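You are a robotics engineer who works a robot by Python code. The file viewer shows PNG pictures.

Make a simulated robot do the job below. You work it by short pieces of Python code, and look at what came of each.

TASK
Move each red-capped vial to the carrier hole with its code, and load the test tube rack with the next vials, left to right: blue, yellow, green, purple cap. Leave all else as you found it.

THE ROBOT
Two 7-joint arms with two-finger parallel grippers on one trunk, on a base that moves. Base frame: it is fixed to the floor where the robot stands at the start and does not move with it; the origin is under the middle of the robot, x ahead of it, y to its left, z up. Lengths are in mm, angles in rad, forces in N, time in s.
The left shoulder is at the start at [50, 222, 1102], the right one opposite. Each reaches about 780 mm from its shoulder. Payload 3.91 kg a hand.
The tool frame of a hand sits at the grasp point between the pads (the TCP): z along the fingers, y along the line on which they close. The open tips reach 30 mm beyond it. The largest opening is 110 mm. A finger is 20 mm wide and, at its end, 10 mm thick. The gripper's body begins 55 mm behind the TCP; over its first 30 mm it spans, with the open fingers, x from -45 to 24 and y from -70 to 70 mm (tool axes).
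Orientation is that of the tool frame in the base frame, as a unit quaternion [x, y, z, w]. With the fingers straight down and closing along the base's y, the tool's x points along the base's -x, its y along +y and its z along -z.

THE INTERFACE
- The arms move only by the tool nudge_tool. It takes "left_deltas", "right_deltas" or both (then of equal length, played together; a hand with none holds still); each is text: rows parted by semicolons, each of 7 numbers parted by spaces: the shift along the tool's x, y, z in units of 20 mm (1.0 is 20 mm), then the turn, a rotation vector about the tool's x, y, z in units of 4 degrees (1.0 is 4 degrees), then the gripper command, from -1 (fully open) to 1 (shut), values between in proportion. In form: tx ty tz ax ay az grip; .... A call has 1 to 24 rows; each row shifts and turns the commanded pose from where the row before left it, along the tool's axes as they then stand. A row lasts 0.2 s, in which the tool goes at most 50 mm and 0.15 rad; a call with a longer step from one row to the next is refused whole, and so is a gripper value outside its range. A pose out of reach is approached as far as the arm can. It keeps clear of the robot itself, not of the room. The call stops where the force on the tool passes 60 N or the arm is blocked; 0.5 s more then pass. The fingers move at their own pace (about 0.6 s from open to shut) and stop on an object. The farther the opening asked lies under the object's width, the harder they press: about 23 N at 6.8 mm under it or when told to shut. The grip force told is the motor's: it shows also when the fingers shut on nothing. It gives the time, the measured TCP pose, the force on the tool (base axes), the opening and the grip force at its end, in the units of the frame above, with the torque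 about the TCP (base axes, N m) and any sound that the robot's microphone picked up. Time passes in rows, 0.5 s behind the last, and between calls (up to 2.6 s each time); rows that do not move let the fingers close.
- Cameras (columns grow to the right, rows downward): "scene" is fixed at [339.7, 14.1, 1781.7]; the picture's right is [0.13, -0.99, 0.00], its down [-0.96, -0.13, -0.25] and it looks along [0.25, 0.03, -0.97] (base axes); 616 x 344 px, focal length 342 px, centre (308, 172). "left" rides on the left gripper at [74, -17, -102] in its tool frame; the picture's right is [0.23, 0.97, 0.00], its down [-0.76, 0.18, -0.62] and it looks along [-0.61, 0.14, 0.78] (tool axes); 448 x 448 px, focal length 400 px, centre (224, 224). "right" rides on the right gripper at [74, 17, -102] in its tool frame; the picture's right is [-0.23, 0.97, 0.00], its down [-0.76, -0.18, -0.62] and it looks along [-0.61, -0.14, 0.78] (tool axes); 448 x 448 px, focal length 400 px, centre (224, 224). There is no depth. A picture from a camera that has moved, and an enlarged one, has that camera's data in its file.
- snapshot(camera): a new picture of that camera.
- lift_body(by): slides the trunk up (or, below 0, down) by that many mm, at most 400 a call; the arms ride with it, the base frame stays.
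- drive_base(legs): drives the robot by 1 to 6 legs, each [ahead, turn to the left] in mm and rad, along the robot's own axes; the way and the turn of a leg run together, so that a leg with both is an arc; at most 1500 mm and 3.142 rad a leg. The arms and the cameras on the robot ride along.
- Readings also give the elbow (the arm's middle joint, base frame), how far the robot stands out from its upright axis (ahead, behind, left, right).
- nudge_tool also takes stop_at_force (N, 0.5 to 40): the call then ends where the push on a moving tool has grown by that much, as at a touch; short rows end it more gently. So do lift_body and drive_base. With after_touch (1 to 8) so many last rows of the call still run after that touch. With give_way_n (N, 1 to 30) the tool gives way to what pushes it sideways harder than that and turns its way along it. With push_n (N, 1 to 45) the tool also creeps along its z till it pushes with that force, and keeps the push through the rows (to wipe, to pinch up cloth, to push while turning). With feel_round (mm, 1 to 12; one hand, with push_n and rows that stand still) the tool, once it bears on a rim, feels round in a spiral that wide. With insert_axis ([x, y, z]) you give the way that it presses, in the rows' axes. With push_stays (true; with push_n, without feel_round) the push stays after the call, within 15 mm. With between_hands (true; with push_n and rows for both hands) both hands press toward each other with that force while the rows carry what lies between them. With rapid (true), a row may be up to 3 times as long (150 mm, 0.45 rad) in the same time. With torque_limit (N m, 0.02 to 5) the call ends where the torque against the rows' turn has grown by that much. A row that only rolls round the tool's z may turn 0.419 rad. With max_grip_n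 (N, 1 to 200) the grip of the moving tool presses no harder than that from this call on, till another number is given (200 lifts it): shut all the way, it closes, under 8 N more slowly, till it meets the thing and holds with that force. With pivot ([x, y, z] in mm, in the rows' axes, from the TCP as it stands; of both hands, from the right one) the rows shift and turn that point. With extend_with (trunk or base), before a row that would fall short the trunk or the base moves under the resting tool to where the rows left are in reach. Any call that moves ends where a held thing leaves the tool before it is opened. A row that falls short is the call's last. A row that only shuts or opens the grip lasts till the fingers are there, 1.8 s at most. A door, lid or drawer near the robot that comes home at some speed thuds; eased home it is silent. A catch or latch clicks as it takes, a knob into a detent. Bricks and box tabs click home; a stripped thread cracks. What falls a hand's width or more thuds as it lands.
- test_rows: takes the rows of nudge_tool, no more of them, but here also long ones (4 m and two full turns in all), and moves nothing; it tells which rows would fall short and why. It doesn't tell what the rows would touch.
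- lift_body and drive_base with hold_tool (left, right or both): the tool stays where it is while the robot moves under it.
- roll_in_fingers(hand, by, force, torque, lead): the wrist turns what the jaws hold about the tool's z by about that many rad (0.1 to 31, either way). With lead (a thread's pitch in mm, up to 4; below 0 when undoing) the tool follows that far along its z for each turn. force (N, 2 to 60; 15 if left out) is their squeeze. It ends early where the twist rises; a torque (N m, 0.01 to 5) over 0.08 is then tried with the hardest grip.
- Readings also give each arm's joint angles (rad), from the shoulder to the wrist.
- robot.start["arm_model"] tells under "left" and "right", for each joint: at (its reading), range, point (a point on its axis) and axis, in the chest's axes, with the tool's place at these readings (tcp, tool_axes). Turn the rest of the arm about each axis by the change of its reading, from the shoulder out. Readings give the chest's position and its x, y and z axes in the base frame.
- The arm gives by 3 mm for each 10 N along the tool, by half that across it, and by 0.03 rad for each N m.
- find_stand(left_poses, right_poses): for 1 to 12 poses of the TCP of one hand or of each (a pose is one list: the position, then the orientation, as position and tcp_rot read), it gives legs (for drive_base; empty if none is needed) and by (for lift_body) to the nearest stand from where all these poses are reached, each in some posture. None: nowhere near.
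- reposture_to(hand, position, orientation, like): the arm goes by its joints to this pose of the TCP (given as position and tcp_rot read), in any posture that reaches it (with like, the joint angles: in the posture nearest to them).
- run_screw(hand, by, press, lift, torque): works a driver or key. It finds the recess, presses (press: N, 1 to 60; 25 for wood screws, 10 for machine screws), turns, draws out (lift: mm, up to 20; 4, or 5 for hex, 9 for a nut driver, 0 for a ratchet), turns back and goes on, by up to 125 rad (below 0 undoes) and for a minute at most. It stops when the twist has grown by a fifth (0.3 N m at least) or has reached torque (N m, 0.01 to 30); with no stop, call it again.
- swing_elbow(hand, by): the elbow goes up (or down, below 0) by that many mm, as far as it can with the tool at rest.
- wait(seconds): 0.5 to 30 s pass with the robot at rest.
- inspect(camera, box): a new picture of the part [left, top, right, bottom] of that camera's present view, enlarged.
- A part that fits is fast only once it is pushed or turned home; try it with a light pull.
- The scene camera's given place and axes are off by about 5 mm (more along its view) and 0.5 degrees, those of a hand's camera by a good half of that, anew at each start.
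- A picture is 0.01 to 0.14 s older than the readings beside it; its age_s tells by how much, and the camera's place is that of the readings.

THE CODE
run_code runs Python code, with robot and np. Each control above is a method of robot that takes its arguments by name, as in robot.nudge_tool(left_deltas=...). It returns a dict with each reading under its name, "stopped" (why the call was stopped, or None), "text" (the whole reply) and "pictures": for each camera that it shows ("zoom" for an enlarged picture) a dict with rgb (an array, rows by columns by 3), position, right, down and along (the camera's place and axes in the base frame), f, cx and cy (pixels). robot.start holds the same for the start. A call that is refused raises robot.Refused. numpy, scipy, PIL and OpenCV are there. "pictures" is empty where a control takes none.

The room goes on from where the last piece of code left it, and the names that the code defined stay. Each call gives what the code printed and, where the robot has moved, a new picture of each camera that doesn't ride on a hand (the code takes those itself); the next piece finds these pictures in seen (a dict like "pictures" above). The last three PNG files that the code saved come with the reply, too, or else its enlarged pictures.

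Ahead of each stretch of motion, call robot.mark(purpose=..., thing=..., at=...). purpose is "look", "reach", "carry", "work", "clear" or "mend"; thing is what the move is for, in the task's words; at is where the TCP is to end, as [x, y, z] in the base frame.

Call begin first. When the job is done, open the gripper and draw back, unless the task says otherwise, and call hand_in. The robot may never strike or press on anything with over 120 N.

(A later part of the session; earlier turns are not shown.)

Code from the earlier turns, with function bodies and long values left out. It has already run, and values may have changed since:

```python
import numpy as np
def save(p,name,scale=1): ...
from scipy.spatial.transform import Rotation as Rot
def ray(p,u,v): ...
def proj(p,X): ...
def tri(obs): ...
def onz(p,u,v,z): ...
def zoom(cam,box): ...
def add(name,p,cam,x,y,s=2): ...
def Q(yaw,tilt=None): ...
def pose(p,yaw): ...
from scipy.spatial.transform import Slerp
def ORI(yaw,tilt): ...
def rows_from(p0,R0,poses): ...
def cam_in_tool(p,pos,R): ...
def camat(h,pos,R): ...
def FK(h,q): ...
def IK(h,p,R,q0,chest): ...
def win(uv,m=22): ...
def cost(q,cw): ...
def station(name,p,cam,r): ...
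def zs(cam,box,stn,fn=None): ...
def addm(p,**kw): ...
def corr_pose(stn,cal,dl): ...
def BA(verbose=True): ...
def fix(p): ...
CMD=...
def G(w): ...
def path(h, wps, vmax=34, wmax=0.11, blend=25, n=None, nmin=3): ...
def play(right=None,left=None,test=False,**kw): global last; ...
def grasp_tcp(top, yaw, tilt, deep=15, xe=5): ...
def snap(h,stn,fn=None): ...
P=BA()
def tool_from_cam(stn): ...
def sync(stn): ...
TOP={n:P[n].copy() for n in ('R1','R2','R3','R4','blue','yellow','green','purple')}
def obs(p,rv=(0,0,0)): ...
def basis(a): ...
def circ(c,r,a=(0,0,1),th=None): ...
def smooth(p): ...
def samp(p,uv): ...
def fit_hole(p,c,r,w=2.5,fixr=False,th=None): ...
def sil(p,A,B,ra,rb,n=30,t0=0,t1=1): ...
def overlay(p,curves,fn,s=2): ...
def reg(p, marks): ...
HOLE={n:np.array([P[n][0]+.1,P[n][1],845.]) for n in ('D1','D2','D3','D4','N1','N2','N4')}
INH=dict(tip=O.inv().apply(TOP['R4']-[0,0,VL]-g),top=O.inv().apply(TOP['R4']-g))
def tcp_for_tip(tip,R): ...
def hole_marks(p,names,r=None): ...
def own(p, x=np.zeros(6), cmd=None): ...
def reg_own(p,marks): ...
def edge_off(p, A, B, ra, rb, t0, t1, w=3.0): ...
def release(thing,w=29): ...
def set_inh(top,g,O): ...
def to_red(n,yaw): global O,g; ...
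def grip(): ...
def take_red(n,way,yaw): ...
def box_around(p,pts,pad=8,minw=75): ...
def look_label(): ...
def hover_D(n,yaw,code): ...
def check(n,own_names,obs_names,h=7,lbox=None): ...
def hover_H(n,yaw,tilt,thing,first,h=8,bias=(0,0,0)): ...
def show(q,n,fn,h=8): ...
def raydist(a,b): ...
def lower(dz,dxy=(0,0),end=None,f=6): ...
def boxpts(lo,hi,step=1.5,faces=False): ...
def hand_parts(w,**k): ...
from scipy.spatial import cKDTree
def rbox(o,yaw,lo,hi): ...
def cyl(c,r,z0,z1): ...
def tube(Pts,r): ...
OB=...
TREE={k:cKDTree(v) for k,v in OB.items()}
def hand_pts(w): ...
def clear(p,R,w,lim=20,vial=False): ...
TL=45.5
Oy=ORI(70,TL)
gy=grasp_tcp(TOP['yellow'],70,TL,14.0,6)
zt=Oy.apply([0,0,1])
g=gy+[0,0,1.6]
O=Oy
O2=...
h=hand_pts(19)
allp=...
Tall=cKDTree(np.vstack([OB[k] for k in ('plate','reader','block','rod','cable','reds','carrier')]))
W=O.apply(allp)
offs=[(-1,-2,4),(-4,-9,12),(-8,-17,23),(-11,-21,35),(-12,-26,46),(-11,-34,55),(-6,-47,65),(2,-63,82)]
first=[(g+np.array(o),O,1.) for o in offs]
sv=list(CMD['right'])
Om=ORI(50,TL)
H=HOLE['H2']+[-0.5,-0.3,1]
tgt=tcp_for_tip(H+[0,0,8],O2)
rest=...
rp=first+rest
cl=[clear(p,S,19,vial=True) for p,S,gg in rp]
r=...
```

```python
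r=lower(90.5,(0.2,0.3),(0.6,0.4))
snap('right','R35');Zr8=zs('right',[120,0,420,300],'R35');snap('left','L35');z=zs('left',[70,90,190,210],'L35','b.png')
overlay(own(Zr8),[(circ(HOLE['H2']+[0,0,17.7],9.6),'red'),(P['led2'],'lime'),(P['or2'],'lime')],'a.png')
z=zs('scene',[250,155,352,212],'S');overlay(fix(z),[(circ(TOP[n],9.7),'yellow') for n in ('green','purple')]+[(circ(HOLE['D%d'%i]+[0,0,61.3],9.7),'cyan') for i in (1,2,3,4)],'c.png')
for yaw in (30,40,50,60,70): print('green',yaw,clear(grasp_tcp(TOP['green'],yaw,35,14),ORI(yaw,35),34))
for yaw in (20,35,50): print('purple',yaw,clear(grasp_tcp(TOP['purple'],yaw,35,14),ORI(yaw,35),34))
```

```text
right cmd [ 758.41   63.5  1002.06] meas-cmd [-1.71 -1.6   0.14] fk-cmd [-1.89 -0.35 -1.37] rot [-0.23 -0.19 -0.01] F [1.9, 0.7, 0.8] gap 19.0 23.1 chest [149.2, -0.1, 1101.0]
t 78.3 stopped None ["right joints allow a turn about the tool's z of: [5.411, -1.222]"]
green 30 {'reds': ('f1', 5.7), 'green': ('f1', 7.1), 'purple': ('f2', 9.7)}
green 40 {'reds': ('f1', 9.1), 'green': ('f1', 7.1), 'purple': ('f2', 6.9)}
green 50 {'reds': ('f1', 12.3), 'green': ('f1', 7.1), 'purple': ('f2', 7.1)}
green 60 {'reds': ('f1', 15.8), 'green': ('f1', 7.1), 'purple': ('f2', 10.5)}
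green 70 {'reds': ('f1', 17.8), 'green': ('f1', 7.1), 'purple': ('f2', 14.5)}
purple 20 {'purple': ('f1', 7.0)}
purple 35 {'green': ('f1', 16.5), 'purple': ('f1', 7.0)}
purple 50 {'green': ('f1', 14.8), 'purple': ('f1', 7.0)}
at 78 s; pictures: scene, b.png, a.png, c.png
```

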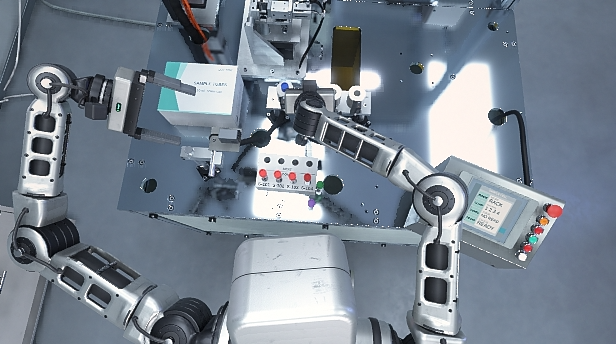

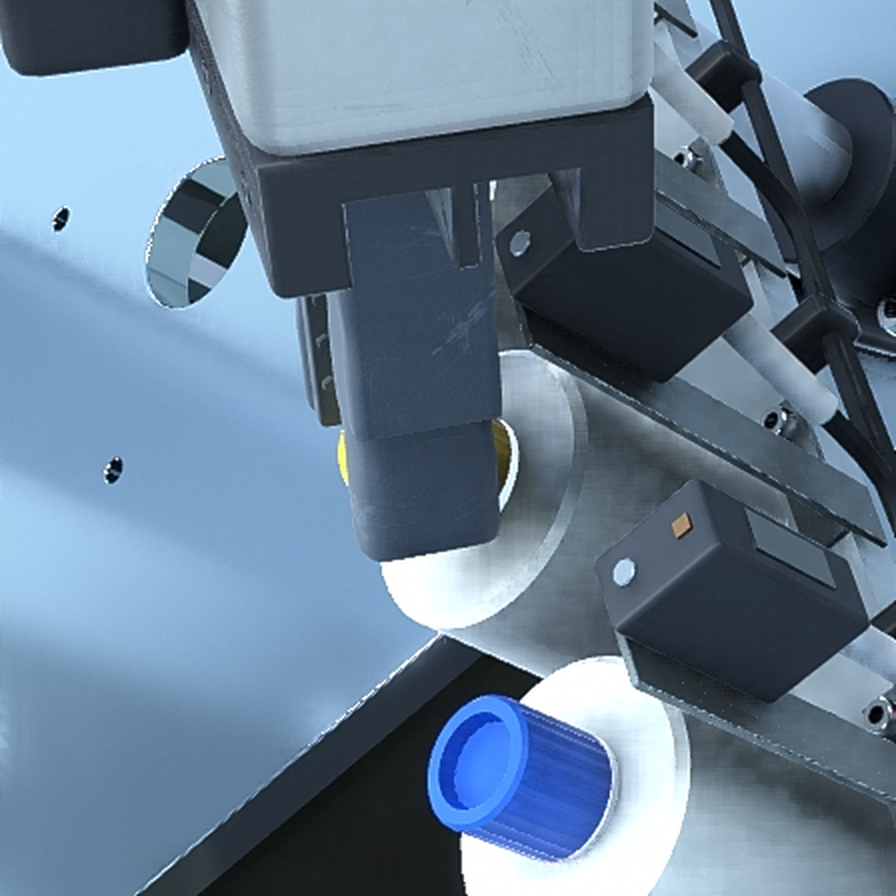

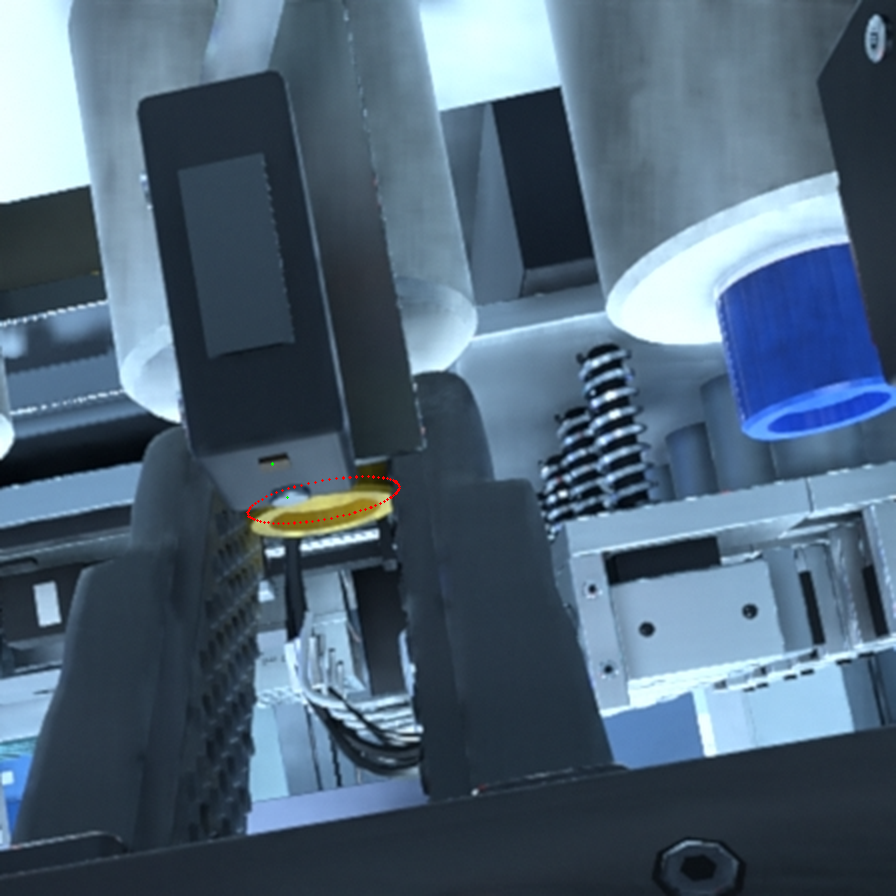

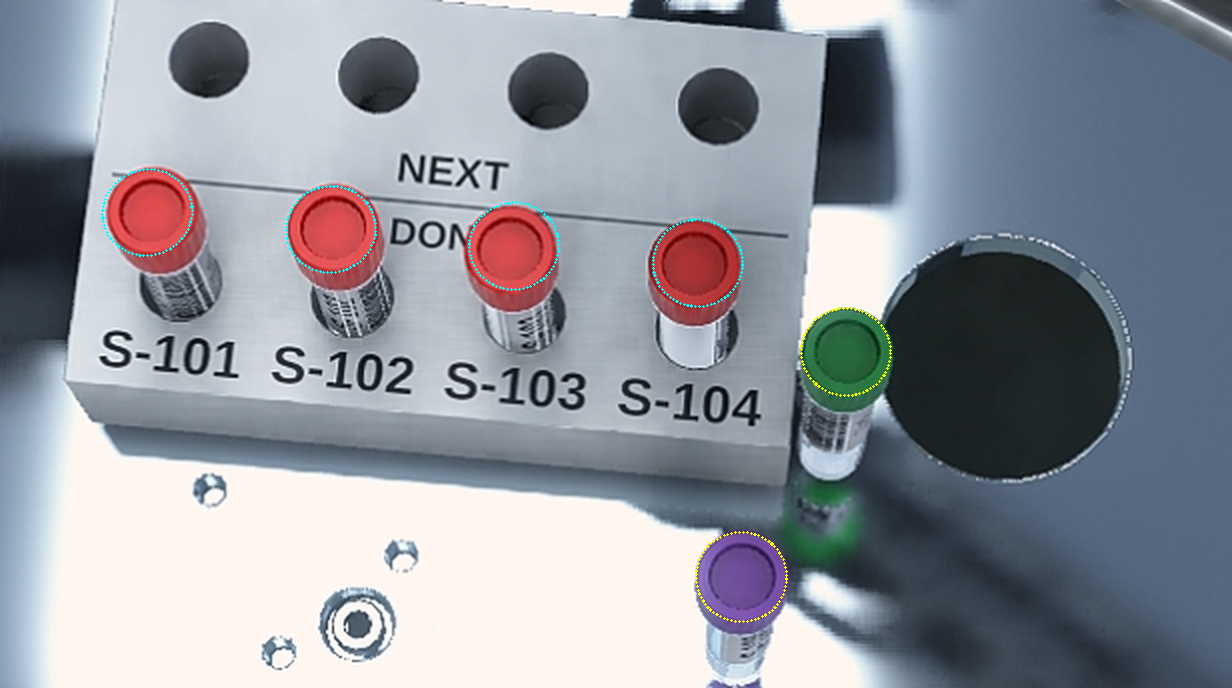

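```python
release('yellow-capped vial',29)
OB['yellow']=cyl(HOLE['H2'],10,969,987);TREE['yellow']=cKDTree(OB['yellow'])
def to_loose(n,yaw,stn):
    global g,O
    p0,R,_=CMD['right'];O=ORI(yaw,35);g=grasp_tcp(TOP[n],yaw,35,deep=14.0);Om=Slerp([0,1],Rot.concatenate([R,O]))(.25)
    rp=path('right',[(p0+[0,0,48],R,G(29)),(p0+[-85,-8,48],Om,G(33)),(g+[3,0,62],O,G(33)),(g+[0,0,20],O,G(33))],blend=16,vmax=32)
    cl=[clear(p,S,(1-gg)*55) for p,S,gg in rp];print([c for c in cl if c])
    robot.mark(purpose='reach',thing=n+'-capped vial',at=g.tolist())
    r=play(right=rp)
    snap('right',stn);z=zs('right',[120,0,420,300],stn)
    overlay(own(z),[(circ(TOP[n],9.6),'yellow')],'a.png');snap('left','L'+stn,'l.png');return r
r=to_loose('green',60,'R36')
```

```text
right cmd [ 758.41   63.5  1002.06] meas-cmd [-1.71 -1.7  -0.06] fk-cmd [-1.76 -0.51 -1.04] rot [-0.23 -0.19 -0.01] F [1.0, -0.6, 0.2] gap 29.0 0.1 chest [149.0, -0.1, 1101.0]
t 78.9 stopped None ["right joints allow a turn about the tool's z of: [5.411, -1.222]"]
[{'sens': ('f2', 13.5), 'hold': ('f1', 15.6), 'yellow': ('f1', 4.5)}, {'yellow': ('f1', 18.9)}, {'green': ('f1', 17.8)}, {'reds': ('f1', 19.9), 'green': ('f1', 9.4), 'purple': ('f1', 18.8)}]
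right cmd [539.85  -5.4  937.54] meas-cmd [-4.35  1.6  -0.34] fk-cmd [-2.68 -0.15 -0.76] rot [-0.32 -0.26 -0.01] F [0.0, -0.7, -0.1] gap 31.9 0.0 chest [149.0, -0.1, 1100.9]
t 82.1 stopped None ["right joints allow a turn about the tool's z of: [6.283, -1.396]"]
at 82 s; pictures: scene, a.png, l.png
```

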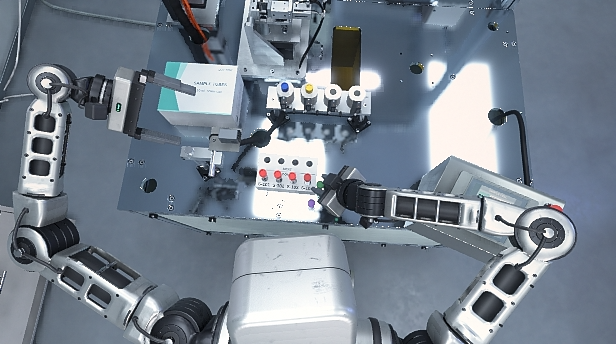

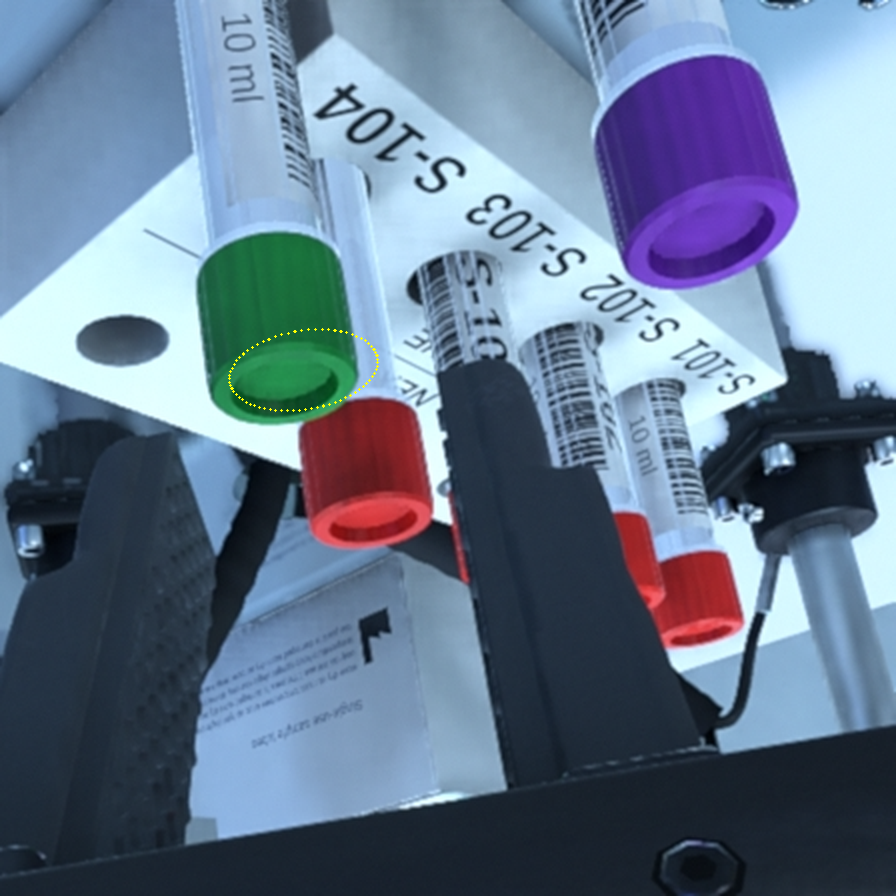

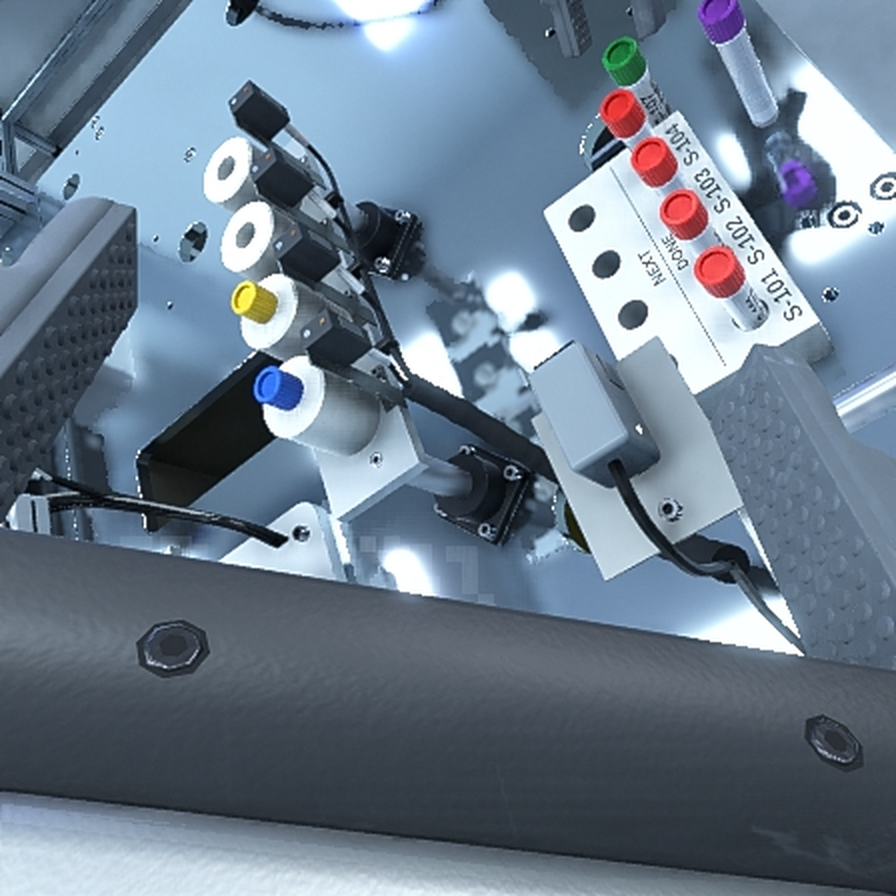

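```python
z=zs('right',[120,0,420,300],'R36')
x=reg_own(z,[(TOP['green'],(284/2,383/2)),(TOP['purple'],(710/2,232/2)),(HOLE['N4'],(122/2,340/2)),(P['cFR'],(333/2,36/2)),(P['cFL'],(785/2,384/2))])
g=g-x[:3]
r=play(right=[(g+[0,0,14],O,G(33)),(g+[0,0,5],O,G(33)),(g,O,G(29))])
grip();set_inh(TOP['green']-x[:3],g,O)
snap('right','R37');Zr8=zs('right',[120,0,420,300],'R37');tp=g+O.apply(INH['top'])
overlay(own(Zr8),[(circ(tp,9.6),'red')]+[(c,'lime') for c in sil(own(Zr8),tp-[0,0,19],tp-[0,0,101],8,7.7)],'a.png')
```

```text
own [-3.63  0.22  0.32 -4.94  0.91  1.85] 3.58
right cmd [543.47  -5.62 917.22] meas-cmd [-2.87  1.52 -1.42] fk-cmd [-2.54  1.19 -1.35] rot [-0.29 -0.24 -0.1 ] F [0.5, -0.6, 0.0] gap 29.3 0.2 chest [149.0, -0.1, 1100.9]
t 83.3 stopped None ["right joints allow a turn about the tool's z of: [6.283, -1.571]"]
right cmd [543.47  -5.62 917.22] meas-cmd [-2.67  1.02 -1.32] fk-cmd [-2.37  0.8  -1.03] rot [-0.29 -0.24 -0.1 ] F [-0.4, -1.0, -0.2] gap 19.3 23.8 chest [149.0, -0.2, 1100.9]
t 84.1 stopped None ["right joints allow a turn about the tool's z of: [6.283, -1.571]"]
at 84 s; pictures: scene, a.png
```

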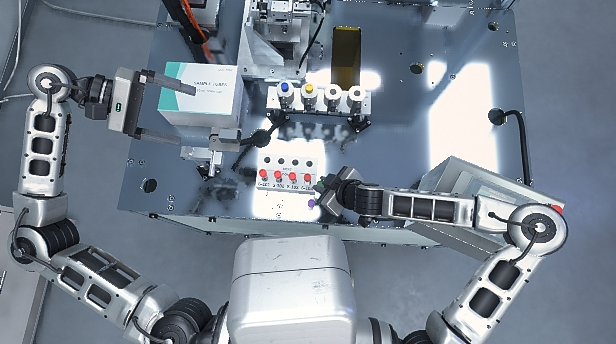

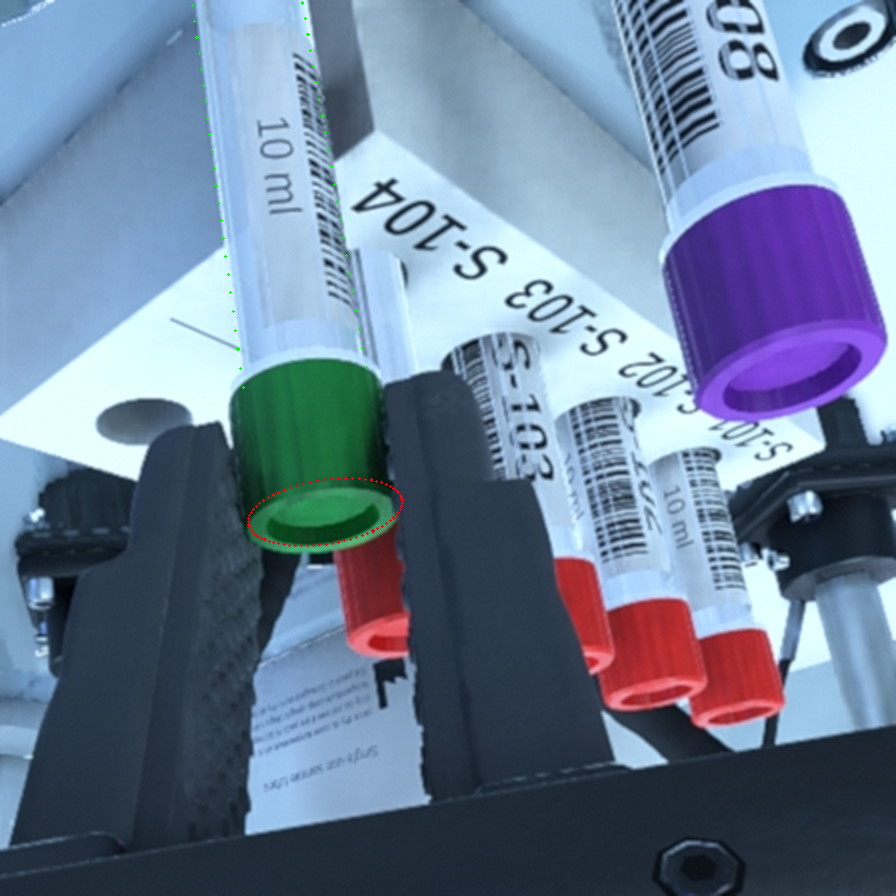

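```python
set_inh(TOP['green']-x[:3]+[0,0,0.9],g,O);TREE.pop('green')
r=hover_H('H3',14,35,'green-capped vial to rack holder 3',[(g+[1,-4,14],O,1.),(g+[6,-9,66],O,1.)],bias=(-0.8,-0.3,0.5))
snap('right','R38');snap('left','L38');Zl15=zs('left',[35,40,185,190],'L38');Zr9=zs('right',[110,0,448,338],'R38')
ql=reg(Zl15,hole_marks(obs(Zl15),['H4']))
show(ql,'H3','b.png');show(own(Zr9),'H3','a.png')
z=zs('scene',[300,55,380,110],'S');show(fix(z),'H3','c.png')
```

```text
right cmd [ 766.14   -0.17 1093.71] meas-cmd [-2.44  0.47 -0.21] fk-cmd [-1.7  -0.52 -0.52] rot [-0.01 -0.08  0.21] F [-0.5, -0.8, -0.4] gap 19.3 23.4 chest [149.0, -0.2, 1101.7]
t 87.9 stopped None ["right joints allow a turn about the tool's z of: [5.585, -0.524]"]
H4 [ 1.61 -1.04] 8.96 62 | 
reg [ 0.91  1.41 -1.32] 0.0
[(-2.73, -0.05), (-2.5, 0.0), (-2.8, -0.1), (-2.05, 0.0), (-2.7, 0.0)] [array([0.83, 0.55, 0.  ])]
[(-0.13, 0.15), (-0.08, 0.05), (0.17, 0.15), (0.25, 0.1), None] [array([-0.13,  0.99,  0.  ])]
[(2.87, 0.05), (1.12, 0.15), (-2.53, 0.15), (1.25, -0.1), (-1.43, 0.15)] [array([0.03, 1.  , 0.  ])]
at 88 s; pictures: scene, b.png, a.png, c.png
```

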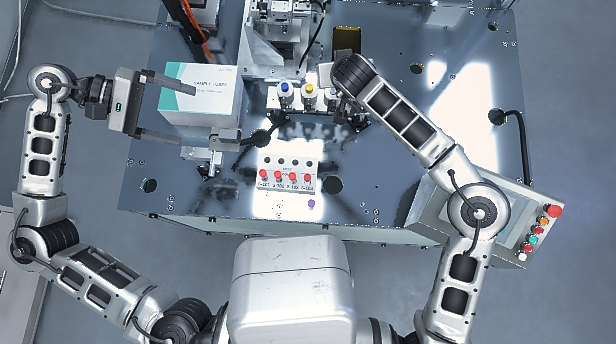

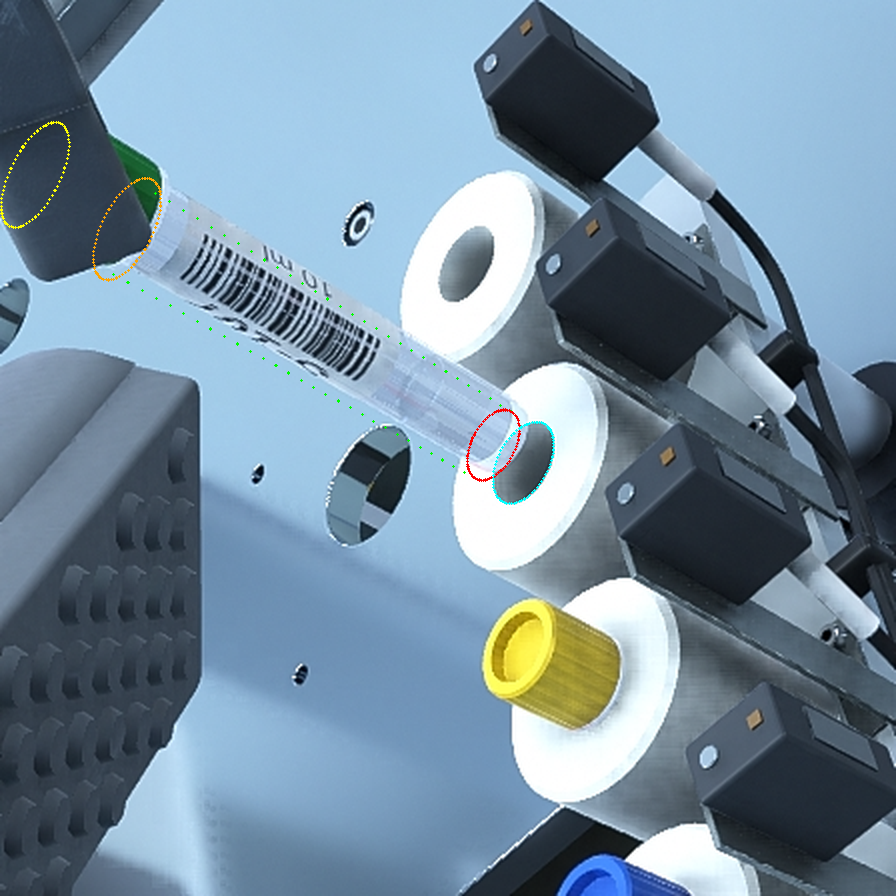

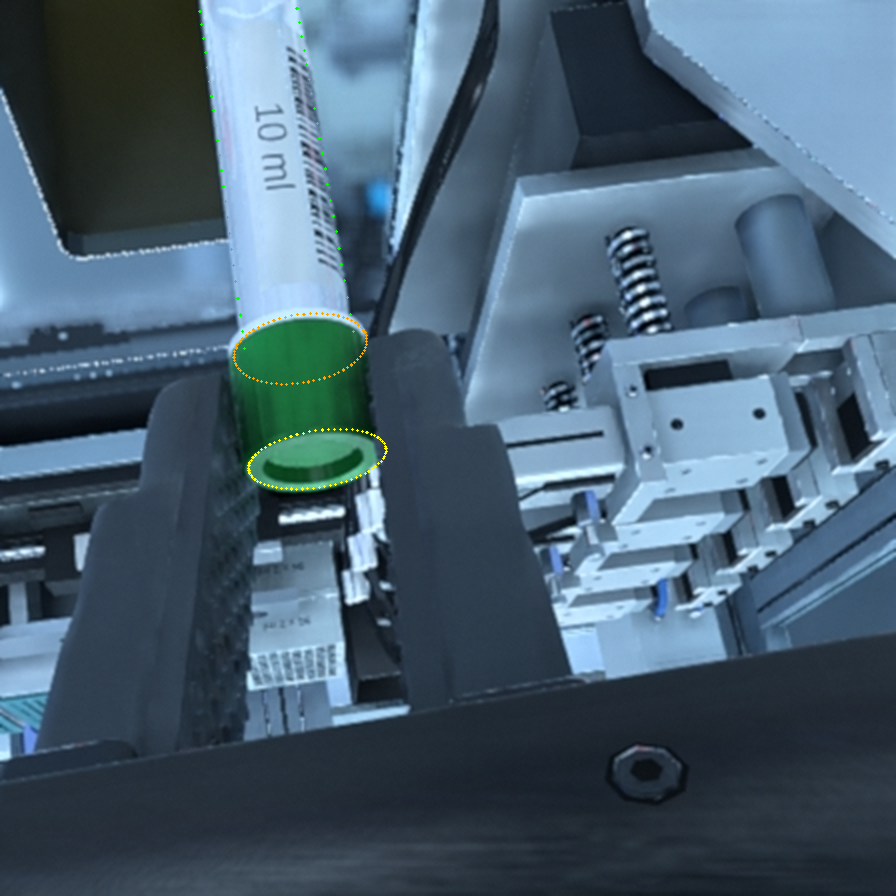

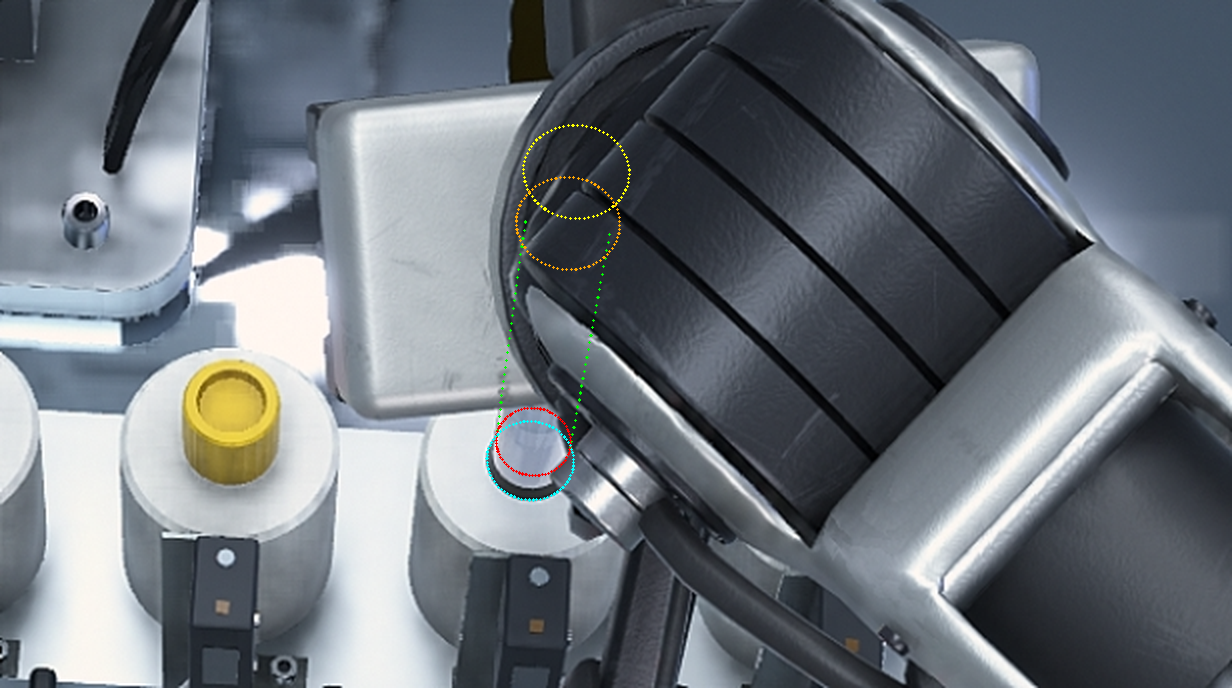

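```python
r=lower(90.3,(3.0,-0.1),(2.6,0.2))
snap('right','R39');Zr8=zs('right',[120,0,420,300],'R39')
overlay(own(Zr8),[(circ(HOLE['H3']+[0,0,17.7],9.6),'red'),(P['led3'],'lime'),(P['or3'],'lime')],'b.png')
if not r['stopped'] and np.linalg.norm(r['right_wrist_force'])<5:
    Oq=ORI(35,35);gq=grasp_tcp(TOP['purple'],35,35,14)
    print(robot.test_rows(right_deltas=rows_from(*CMD['right'][:2],[(CMD['right'][0]+[0,0,50],CMD['right'][1],0),(gq+[0,0,60],Oq,0),(gq,Oq,0),(gq+[0,0,125],Oq,0)]))['text'])
    snap('left','L39');z=zs('left',[60,60,180,180],'L39','c.png')
```

```text
right cmd [ 768.74    0.03 1003.41] meas-cmd [-1.44 -0.13  0.49] fk-cmd [-1.53 -0.48 -0.31] rot [-0.1   0.05  0.06] F [0.7, 1.2, 0.1] gap 19.3 22.7 chest [149.0, 0.7, 1102.7]
t 92.1 stopped None ["right joints allow a turn about the tool's z of: [5.236, -0.698]"]
every row is in reach
at 92 s; pictures: scene, b.png, c.png
```

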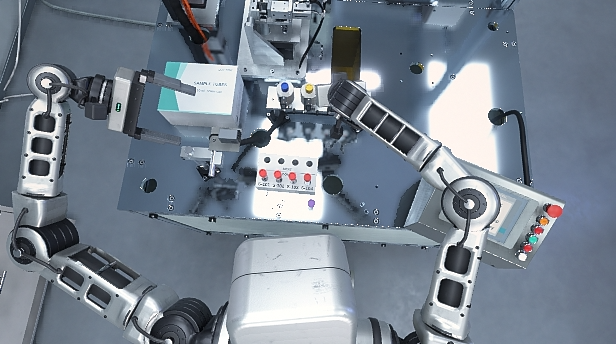

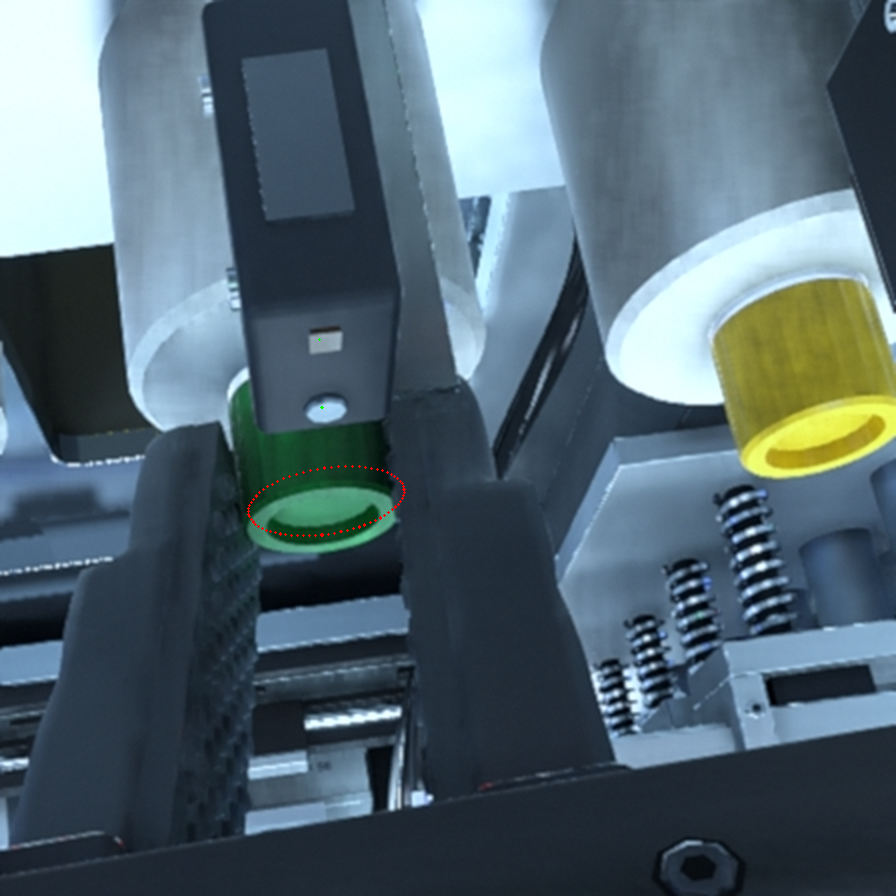

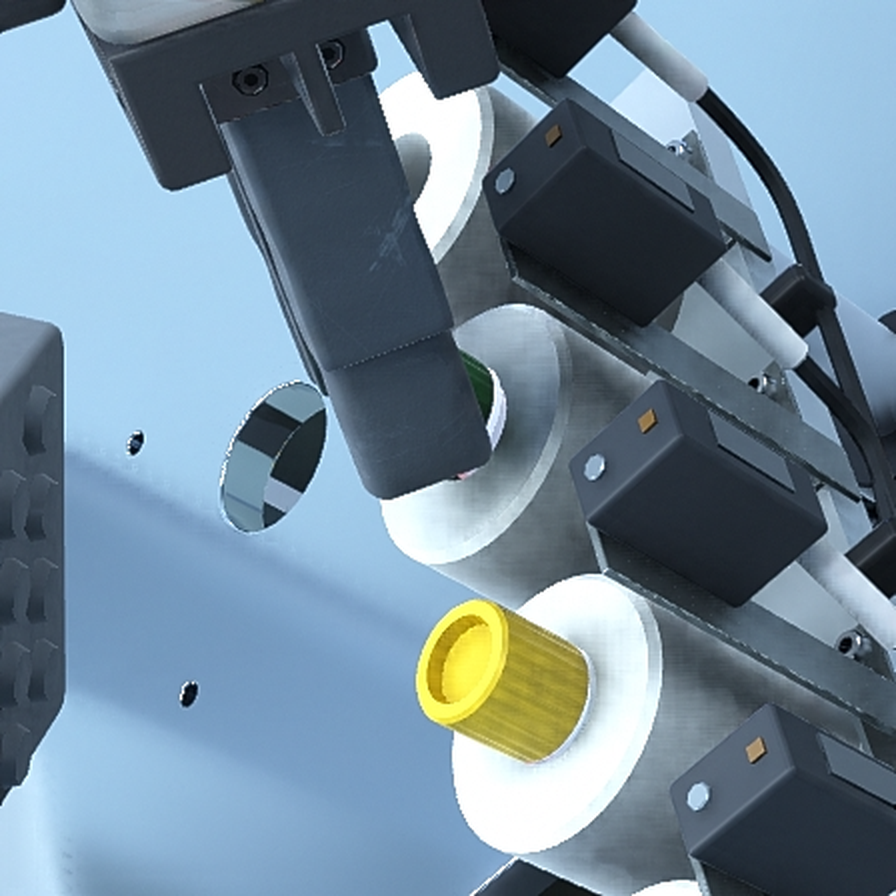

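```python
p0,R,_=CMD['right'];robot.mark(purpose='clear',thing='green-capped vial',at=p0.tolist())
r=play(right=[(p0-[0,0,1.3],R,1.),(p0-[0,0,1.3],R,G(29))]);assert r['right_finger_gap']>25
r=to_loose('purple',32,'R40')
```

```text
right cmd [ 768.74    0.03 1002.11] meas-cmd [-1.54  0.07 -0.41] fk-cmd [-0.89  0.68 -0.23] rot [-0.29  0.03 -0.12] F [-0.2, -0.7, -0.1] gap 29.6 0.1 chest [149.0, 0.6, 1102.7]
t 92.9 stopped None ["right joints allow a turn about the tool's z of: [5.236, -0.698]"]
[{'sens': ('f2', 15.5), 'hold': ('f1', 12.9)}, {'purple': ('f1', 17.5)}, {'purple': ('f1', 9.5)}]
right cmd [483.3   15.08 937.72] meas-cmd [-2.4   2.82  0.28] fk-cmd [-1.72  1.36 -1.08] rot [-0.26 -0.29 -0.46] F [0.0, 0.5, -0.5] gap 32.4 0.1 chest [148.9, 0.2, 1100.7]
t 96.4 stopped None ["right joints allow a turn about the tool's z of: [5.236, -2.793]"]
at 96 s; pictures: scene, a.png, l.png
```

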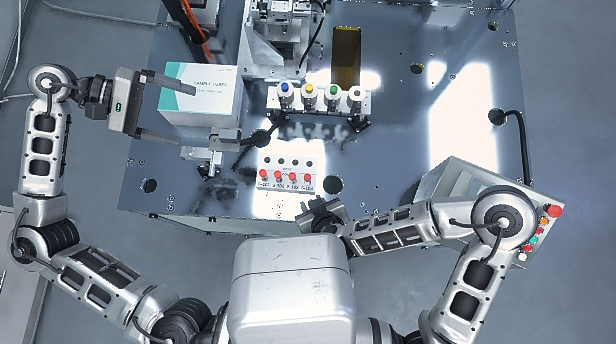

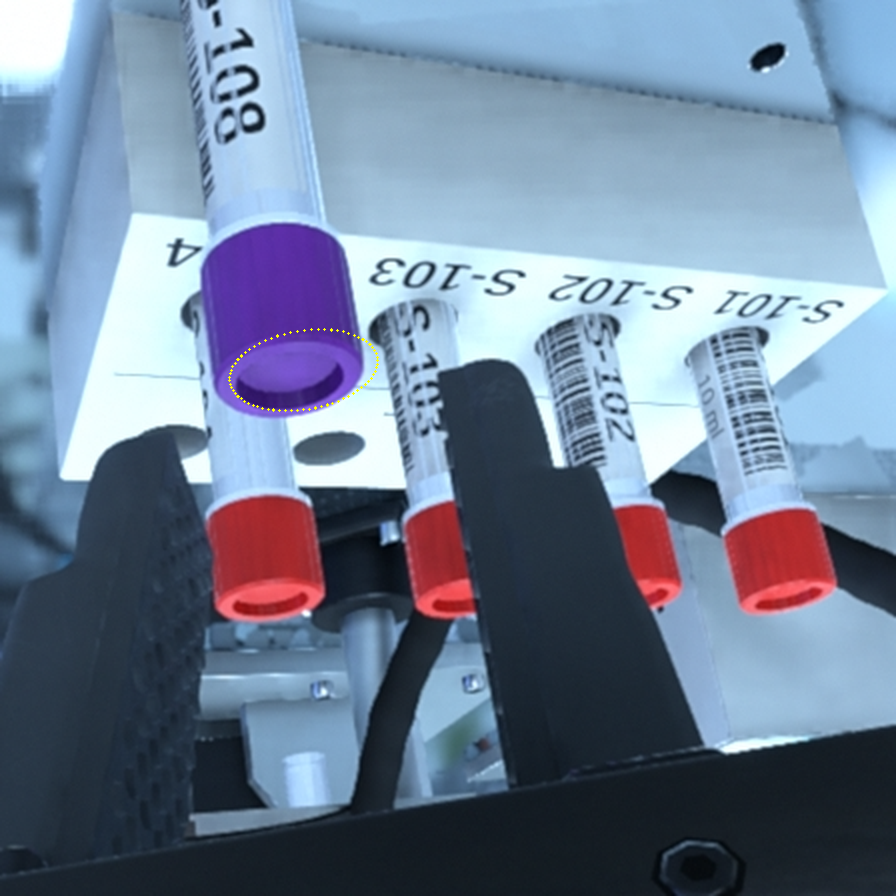

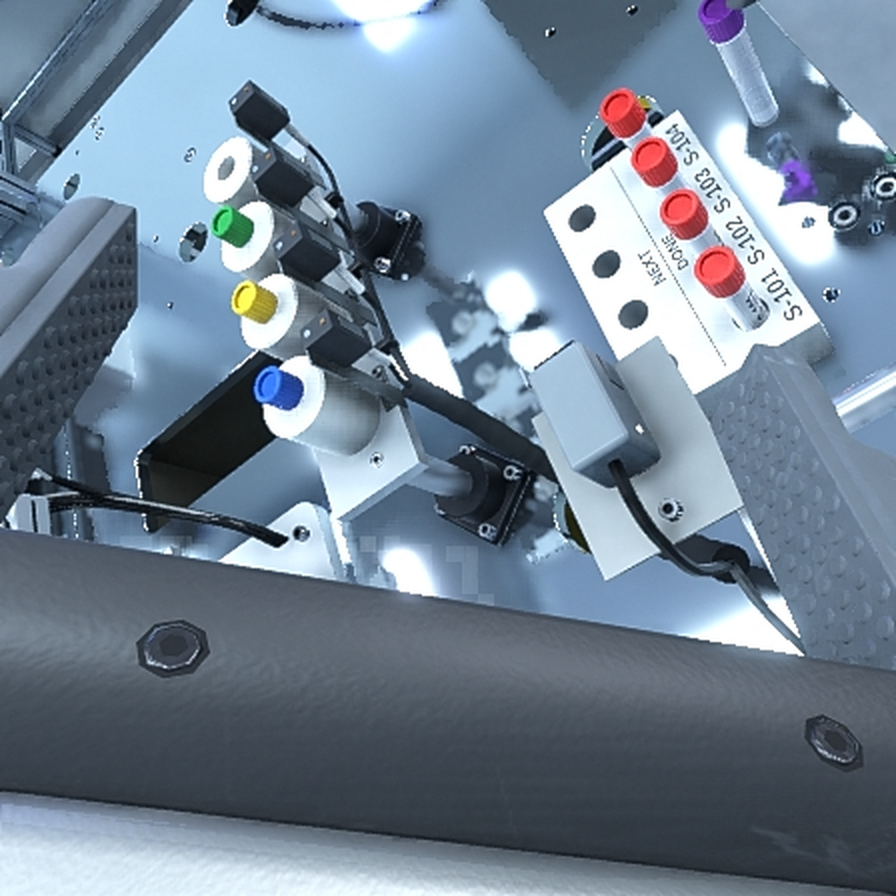

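```python
dx=np.array([1.2,-1.6,0.5]);g=g+dx
r=play(right=[(g+[0,0,14],O,G(33)),(g+[0,0,5],O,G(33)),(g,O,G(29))])
grip();set_inh(TOP['purple']+dx+[0,0,.3],g,O);TREE.pop('purple')
snap('right','R41');Zr8=zs('right',[120,0,420,300],'R41');tp=g+O.apply(INH['top'])
e=edge_off(own(Zr8),tp-[0,0,19],tp-[0,0,101],8,7.7,.1,.7);print(e)
r=hover_H('H4',8,35,'purple-capped vial to rack holder 4',[(g+[0,-1,14],O,1.),(g+[12,-20,70],O,1.)],bias=(1.0,0,0.5))
snap('right','R42');snap('left','L42');Zl15=zs('left',[25,10,175,160],'L42');Zr9=zs('right',[110,0,448,338],'R42')
ql=obs(Zl15,np.array([0.9,1.3,-1.4])*1e-3)
show(ql,'H4','b.png');show(own(Zr9),'H4','a.png')
z=zs('scene',[320,60,400,115],'S');show(fix(z),'H4','c.png')
```

```text
right cmd [484.5   13.48 918.22] meas-cmd [-2.4   2.42  1.38] fk-cmd [-1.13  1.69 -0.59] rot [-0.26 -0.29 -0.46] F [0.5, 0.3, -0.2] gap 29.4 0.1 chest [148.9, 0.2, 1100.2]
t 97.4 stopped None ["right joints allow a turn about the tool's z of: [5.411, -2.793]"]
right cmd [484.5   13.48 918.22] meas-cmd [-2.2   2.32  1.38] fk-cmd [-1.    1.55 -0.56] rot [-0.26 -0.29 -0.46] F [0.0, -0.2, -0.6] gap 19.3 22.4 chest [148.9, 0.2, 1100.2]
t 97.9 stopped None ["right joints allow a turn about the tool's z of: [5.411, -2.793]"]
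(np.float64(0.22), np.float64(0.05), array([-0.42,  0.91,  0.  ]))
right cmd [ 772.03  -61.18 1094.31] meas-cmd [-2.63  0.58  0.69] fk-cmd [-2.04  1.46 -0.52] rot [-0.27 -0.   -0.27] F [0.3, -0.4, -0.4] gap 19.3 22.7 chest [148.9, 0.2, 1100.7]
t 101.9 stopped None ["right joints allow a turn about the tool's z of: [5.411, -0.524]"]
[(-0.1, -0.1), (-0.13, -0.05), (-0.1, -0.1), (-0.2, -0.1), (0.8, -0.2)] [array([0.87, 0.5 , 0.  ])]
[(1.57, -0.15), (0.45, 0.0), (0.4, 0.2), (0.67, 0.05), None] [array([-0.02,  1.  ,  0.  ])]
[(1.5, -0.1), (-2.03, -0.05), (-1.13, -0.05), (0.65, 0.0), (0.47, -0.15)] [array([0.17, 0.99, 0.  ])]
at 102 s; pictures: scene, b.png, a.png, c.png
```

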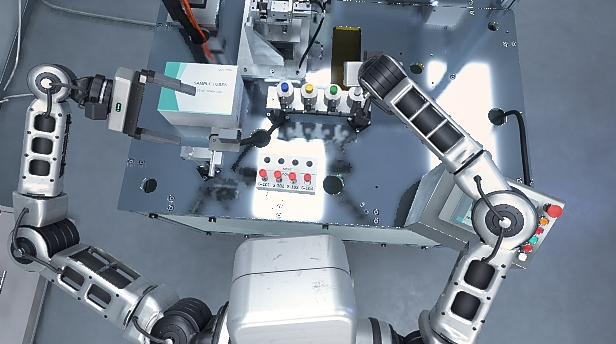

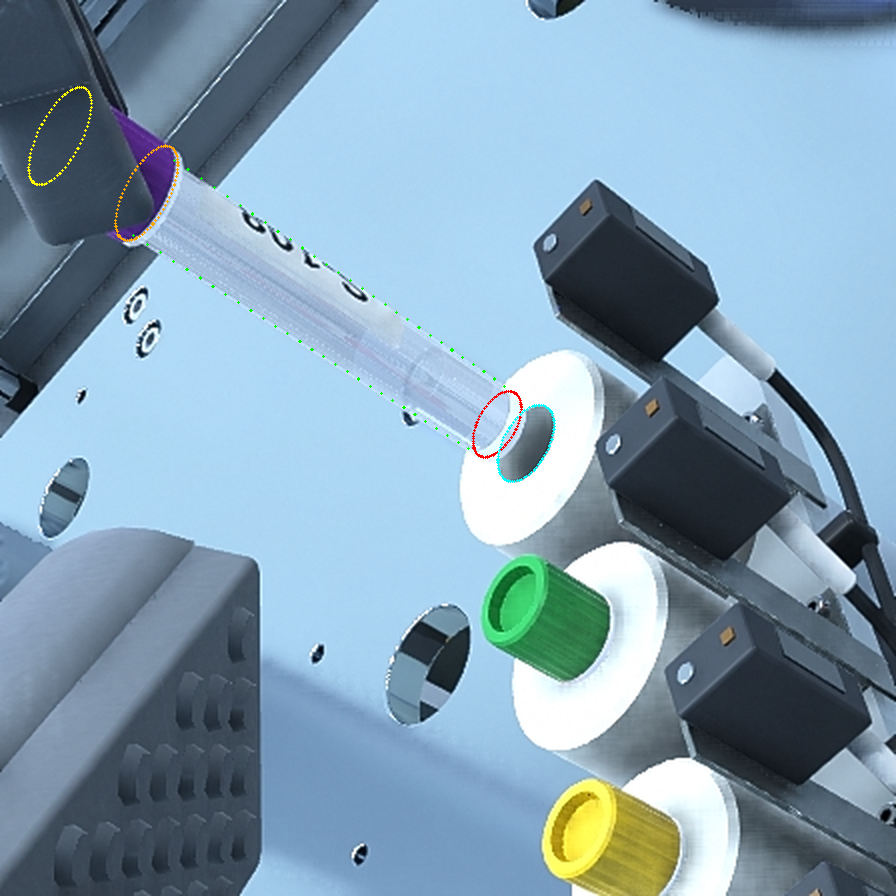

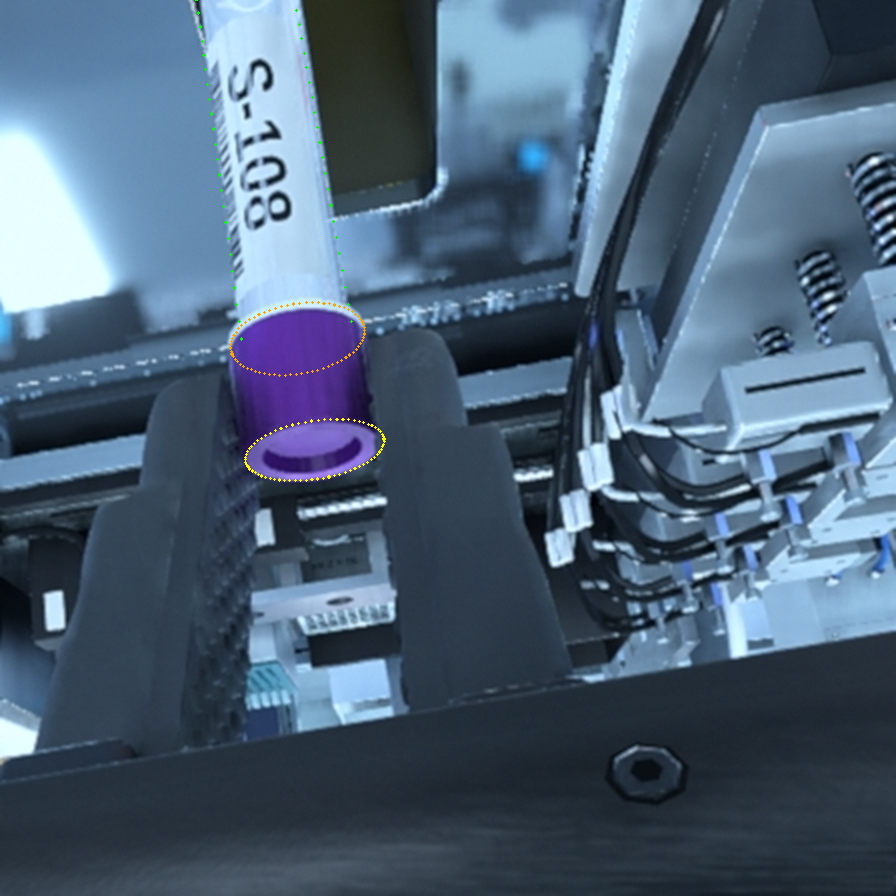

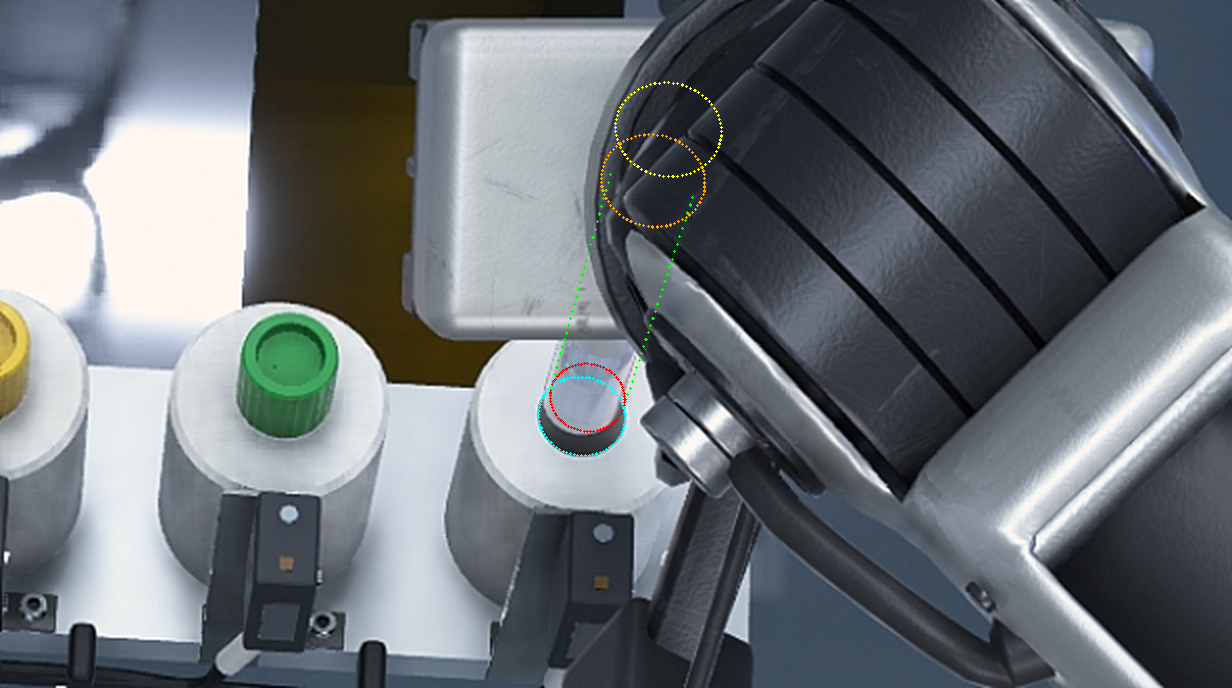

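```python
r=lower(91.0,(0.6,-0.9),(0.6,-0.5))
snap('right','R43');Zr8=zs('right',[120,0,420,300],'R43')
overlay(own(Zr8),[(circ(HOLE['H4']+[0,0,17.7],9.6),'red'),(P['led4'],'lime'),(P['or4'],'lime')],'b.png')
```

```text
right cmd [ 772.63  -61.68 1003.31] meas-cmd [-2.93  0.58  1.69] fk-cmd [-3.49  0.6   1.24] rot [-0.27 -0.   -0.27] F [0.7, -0.1, 0.1] gap 19.3 22.8 chest [147.7, -0.3, 1102.7]
t 106.3 stopped None ["right joints allow a turn about the tool's z of: [5.236, -0.698]"]
at 106 s; pictures: scene, b.png
```

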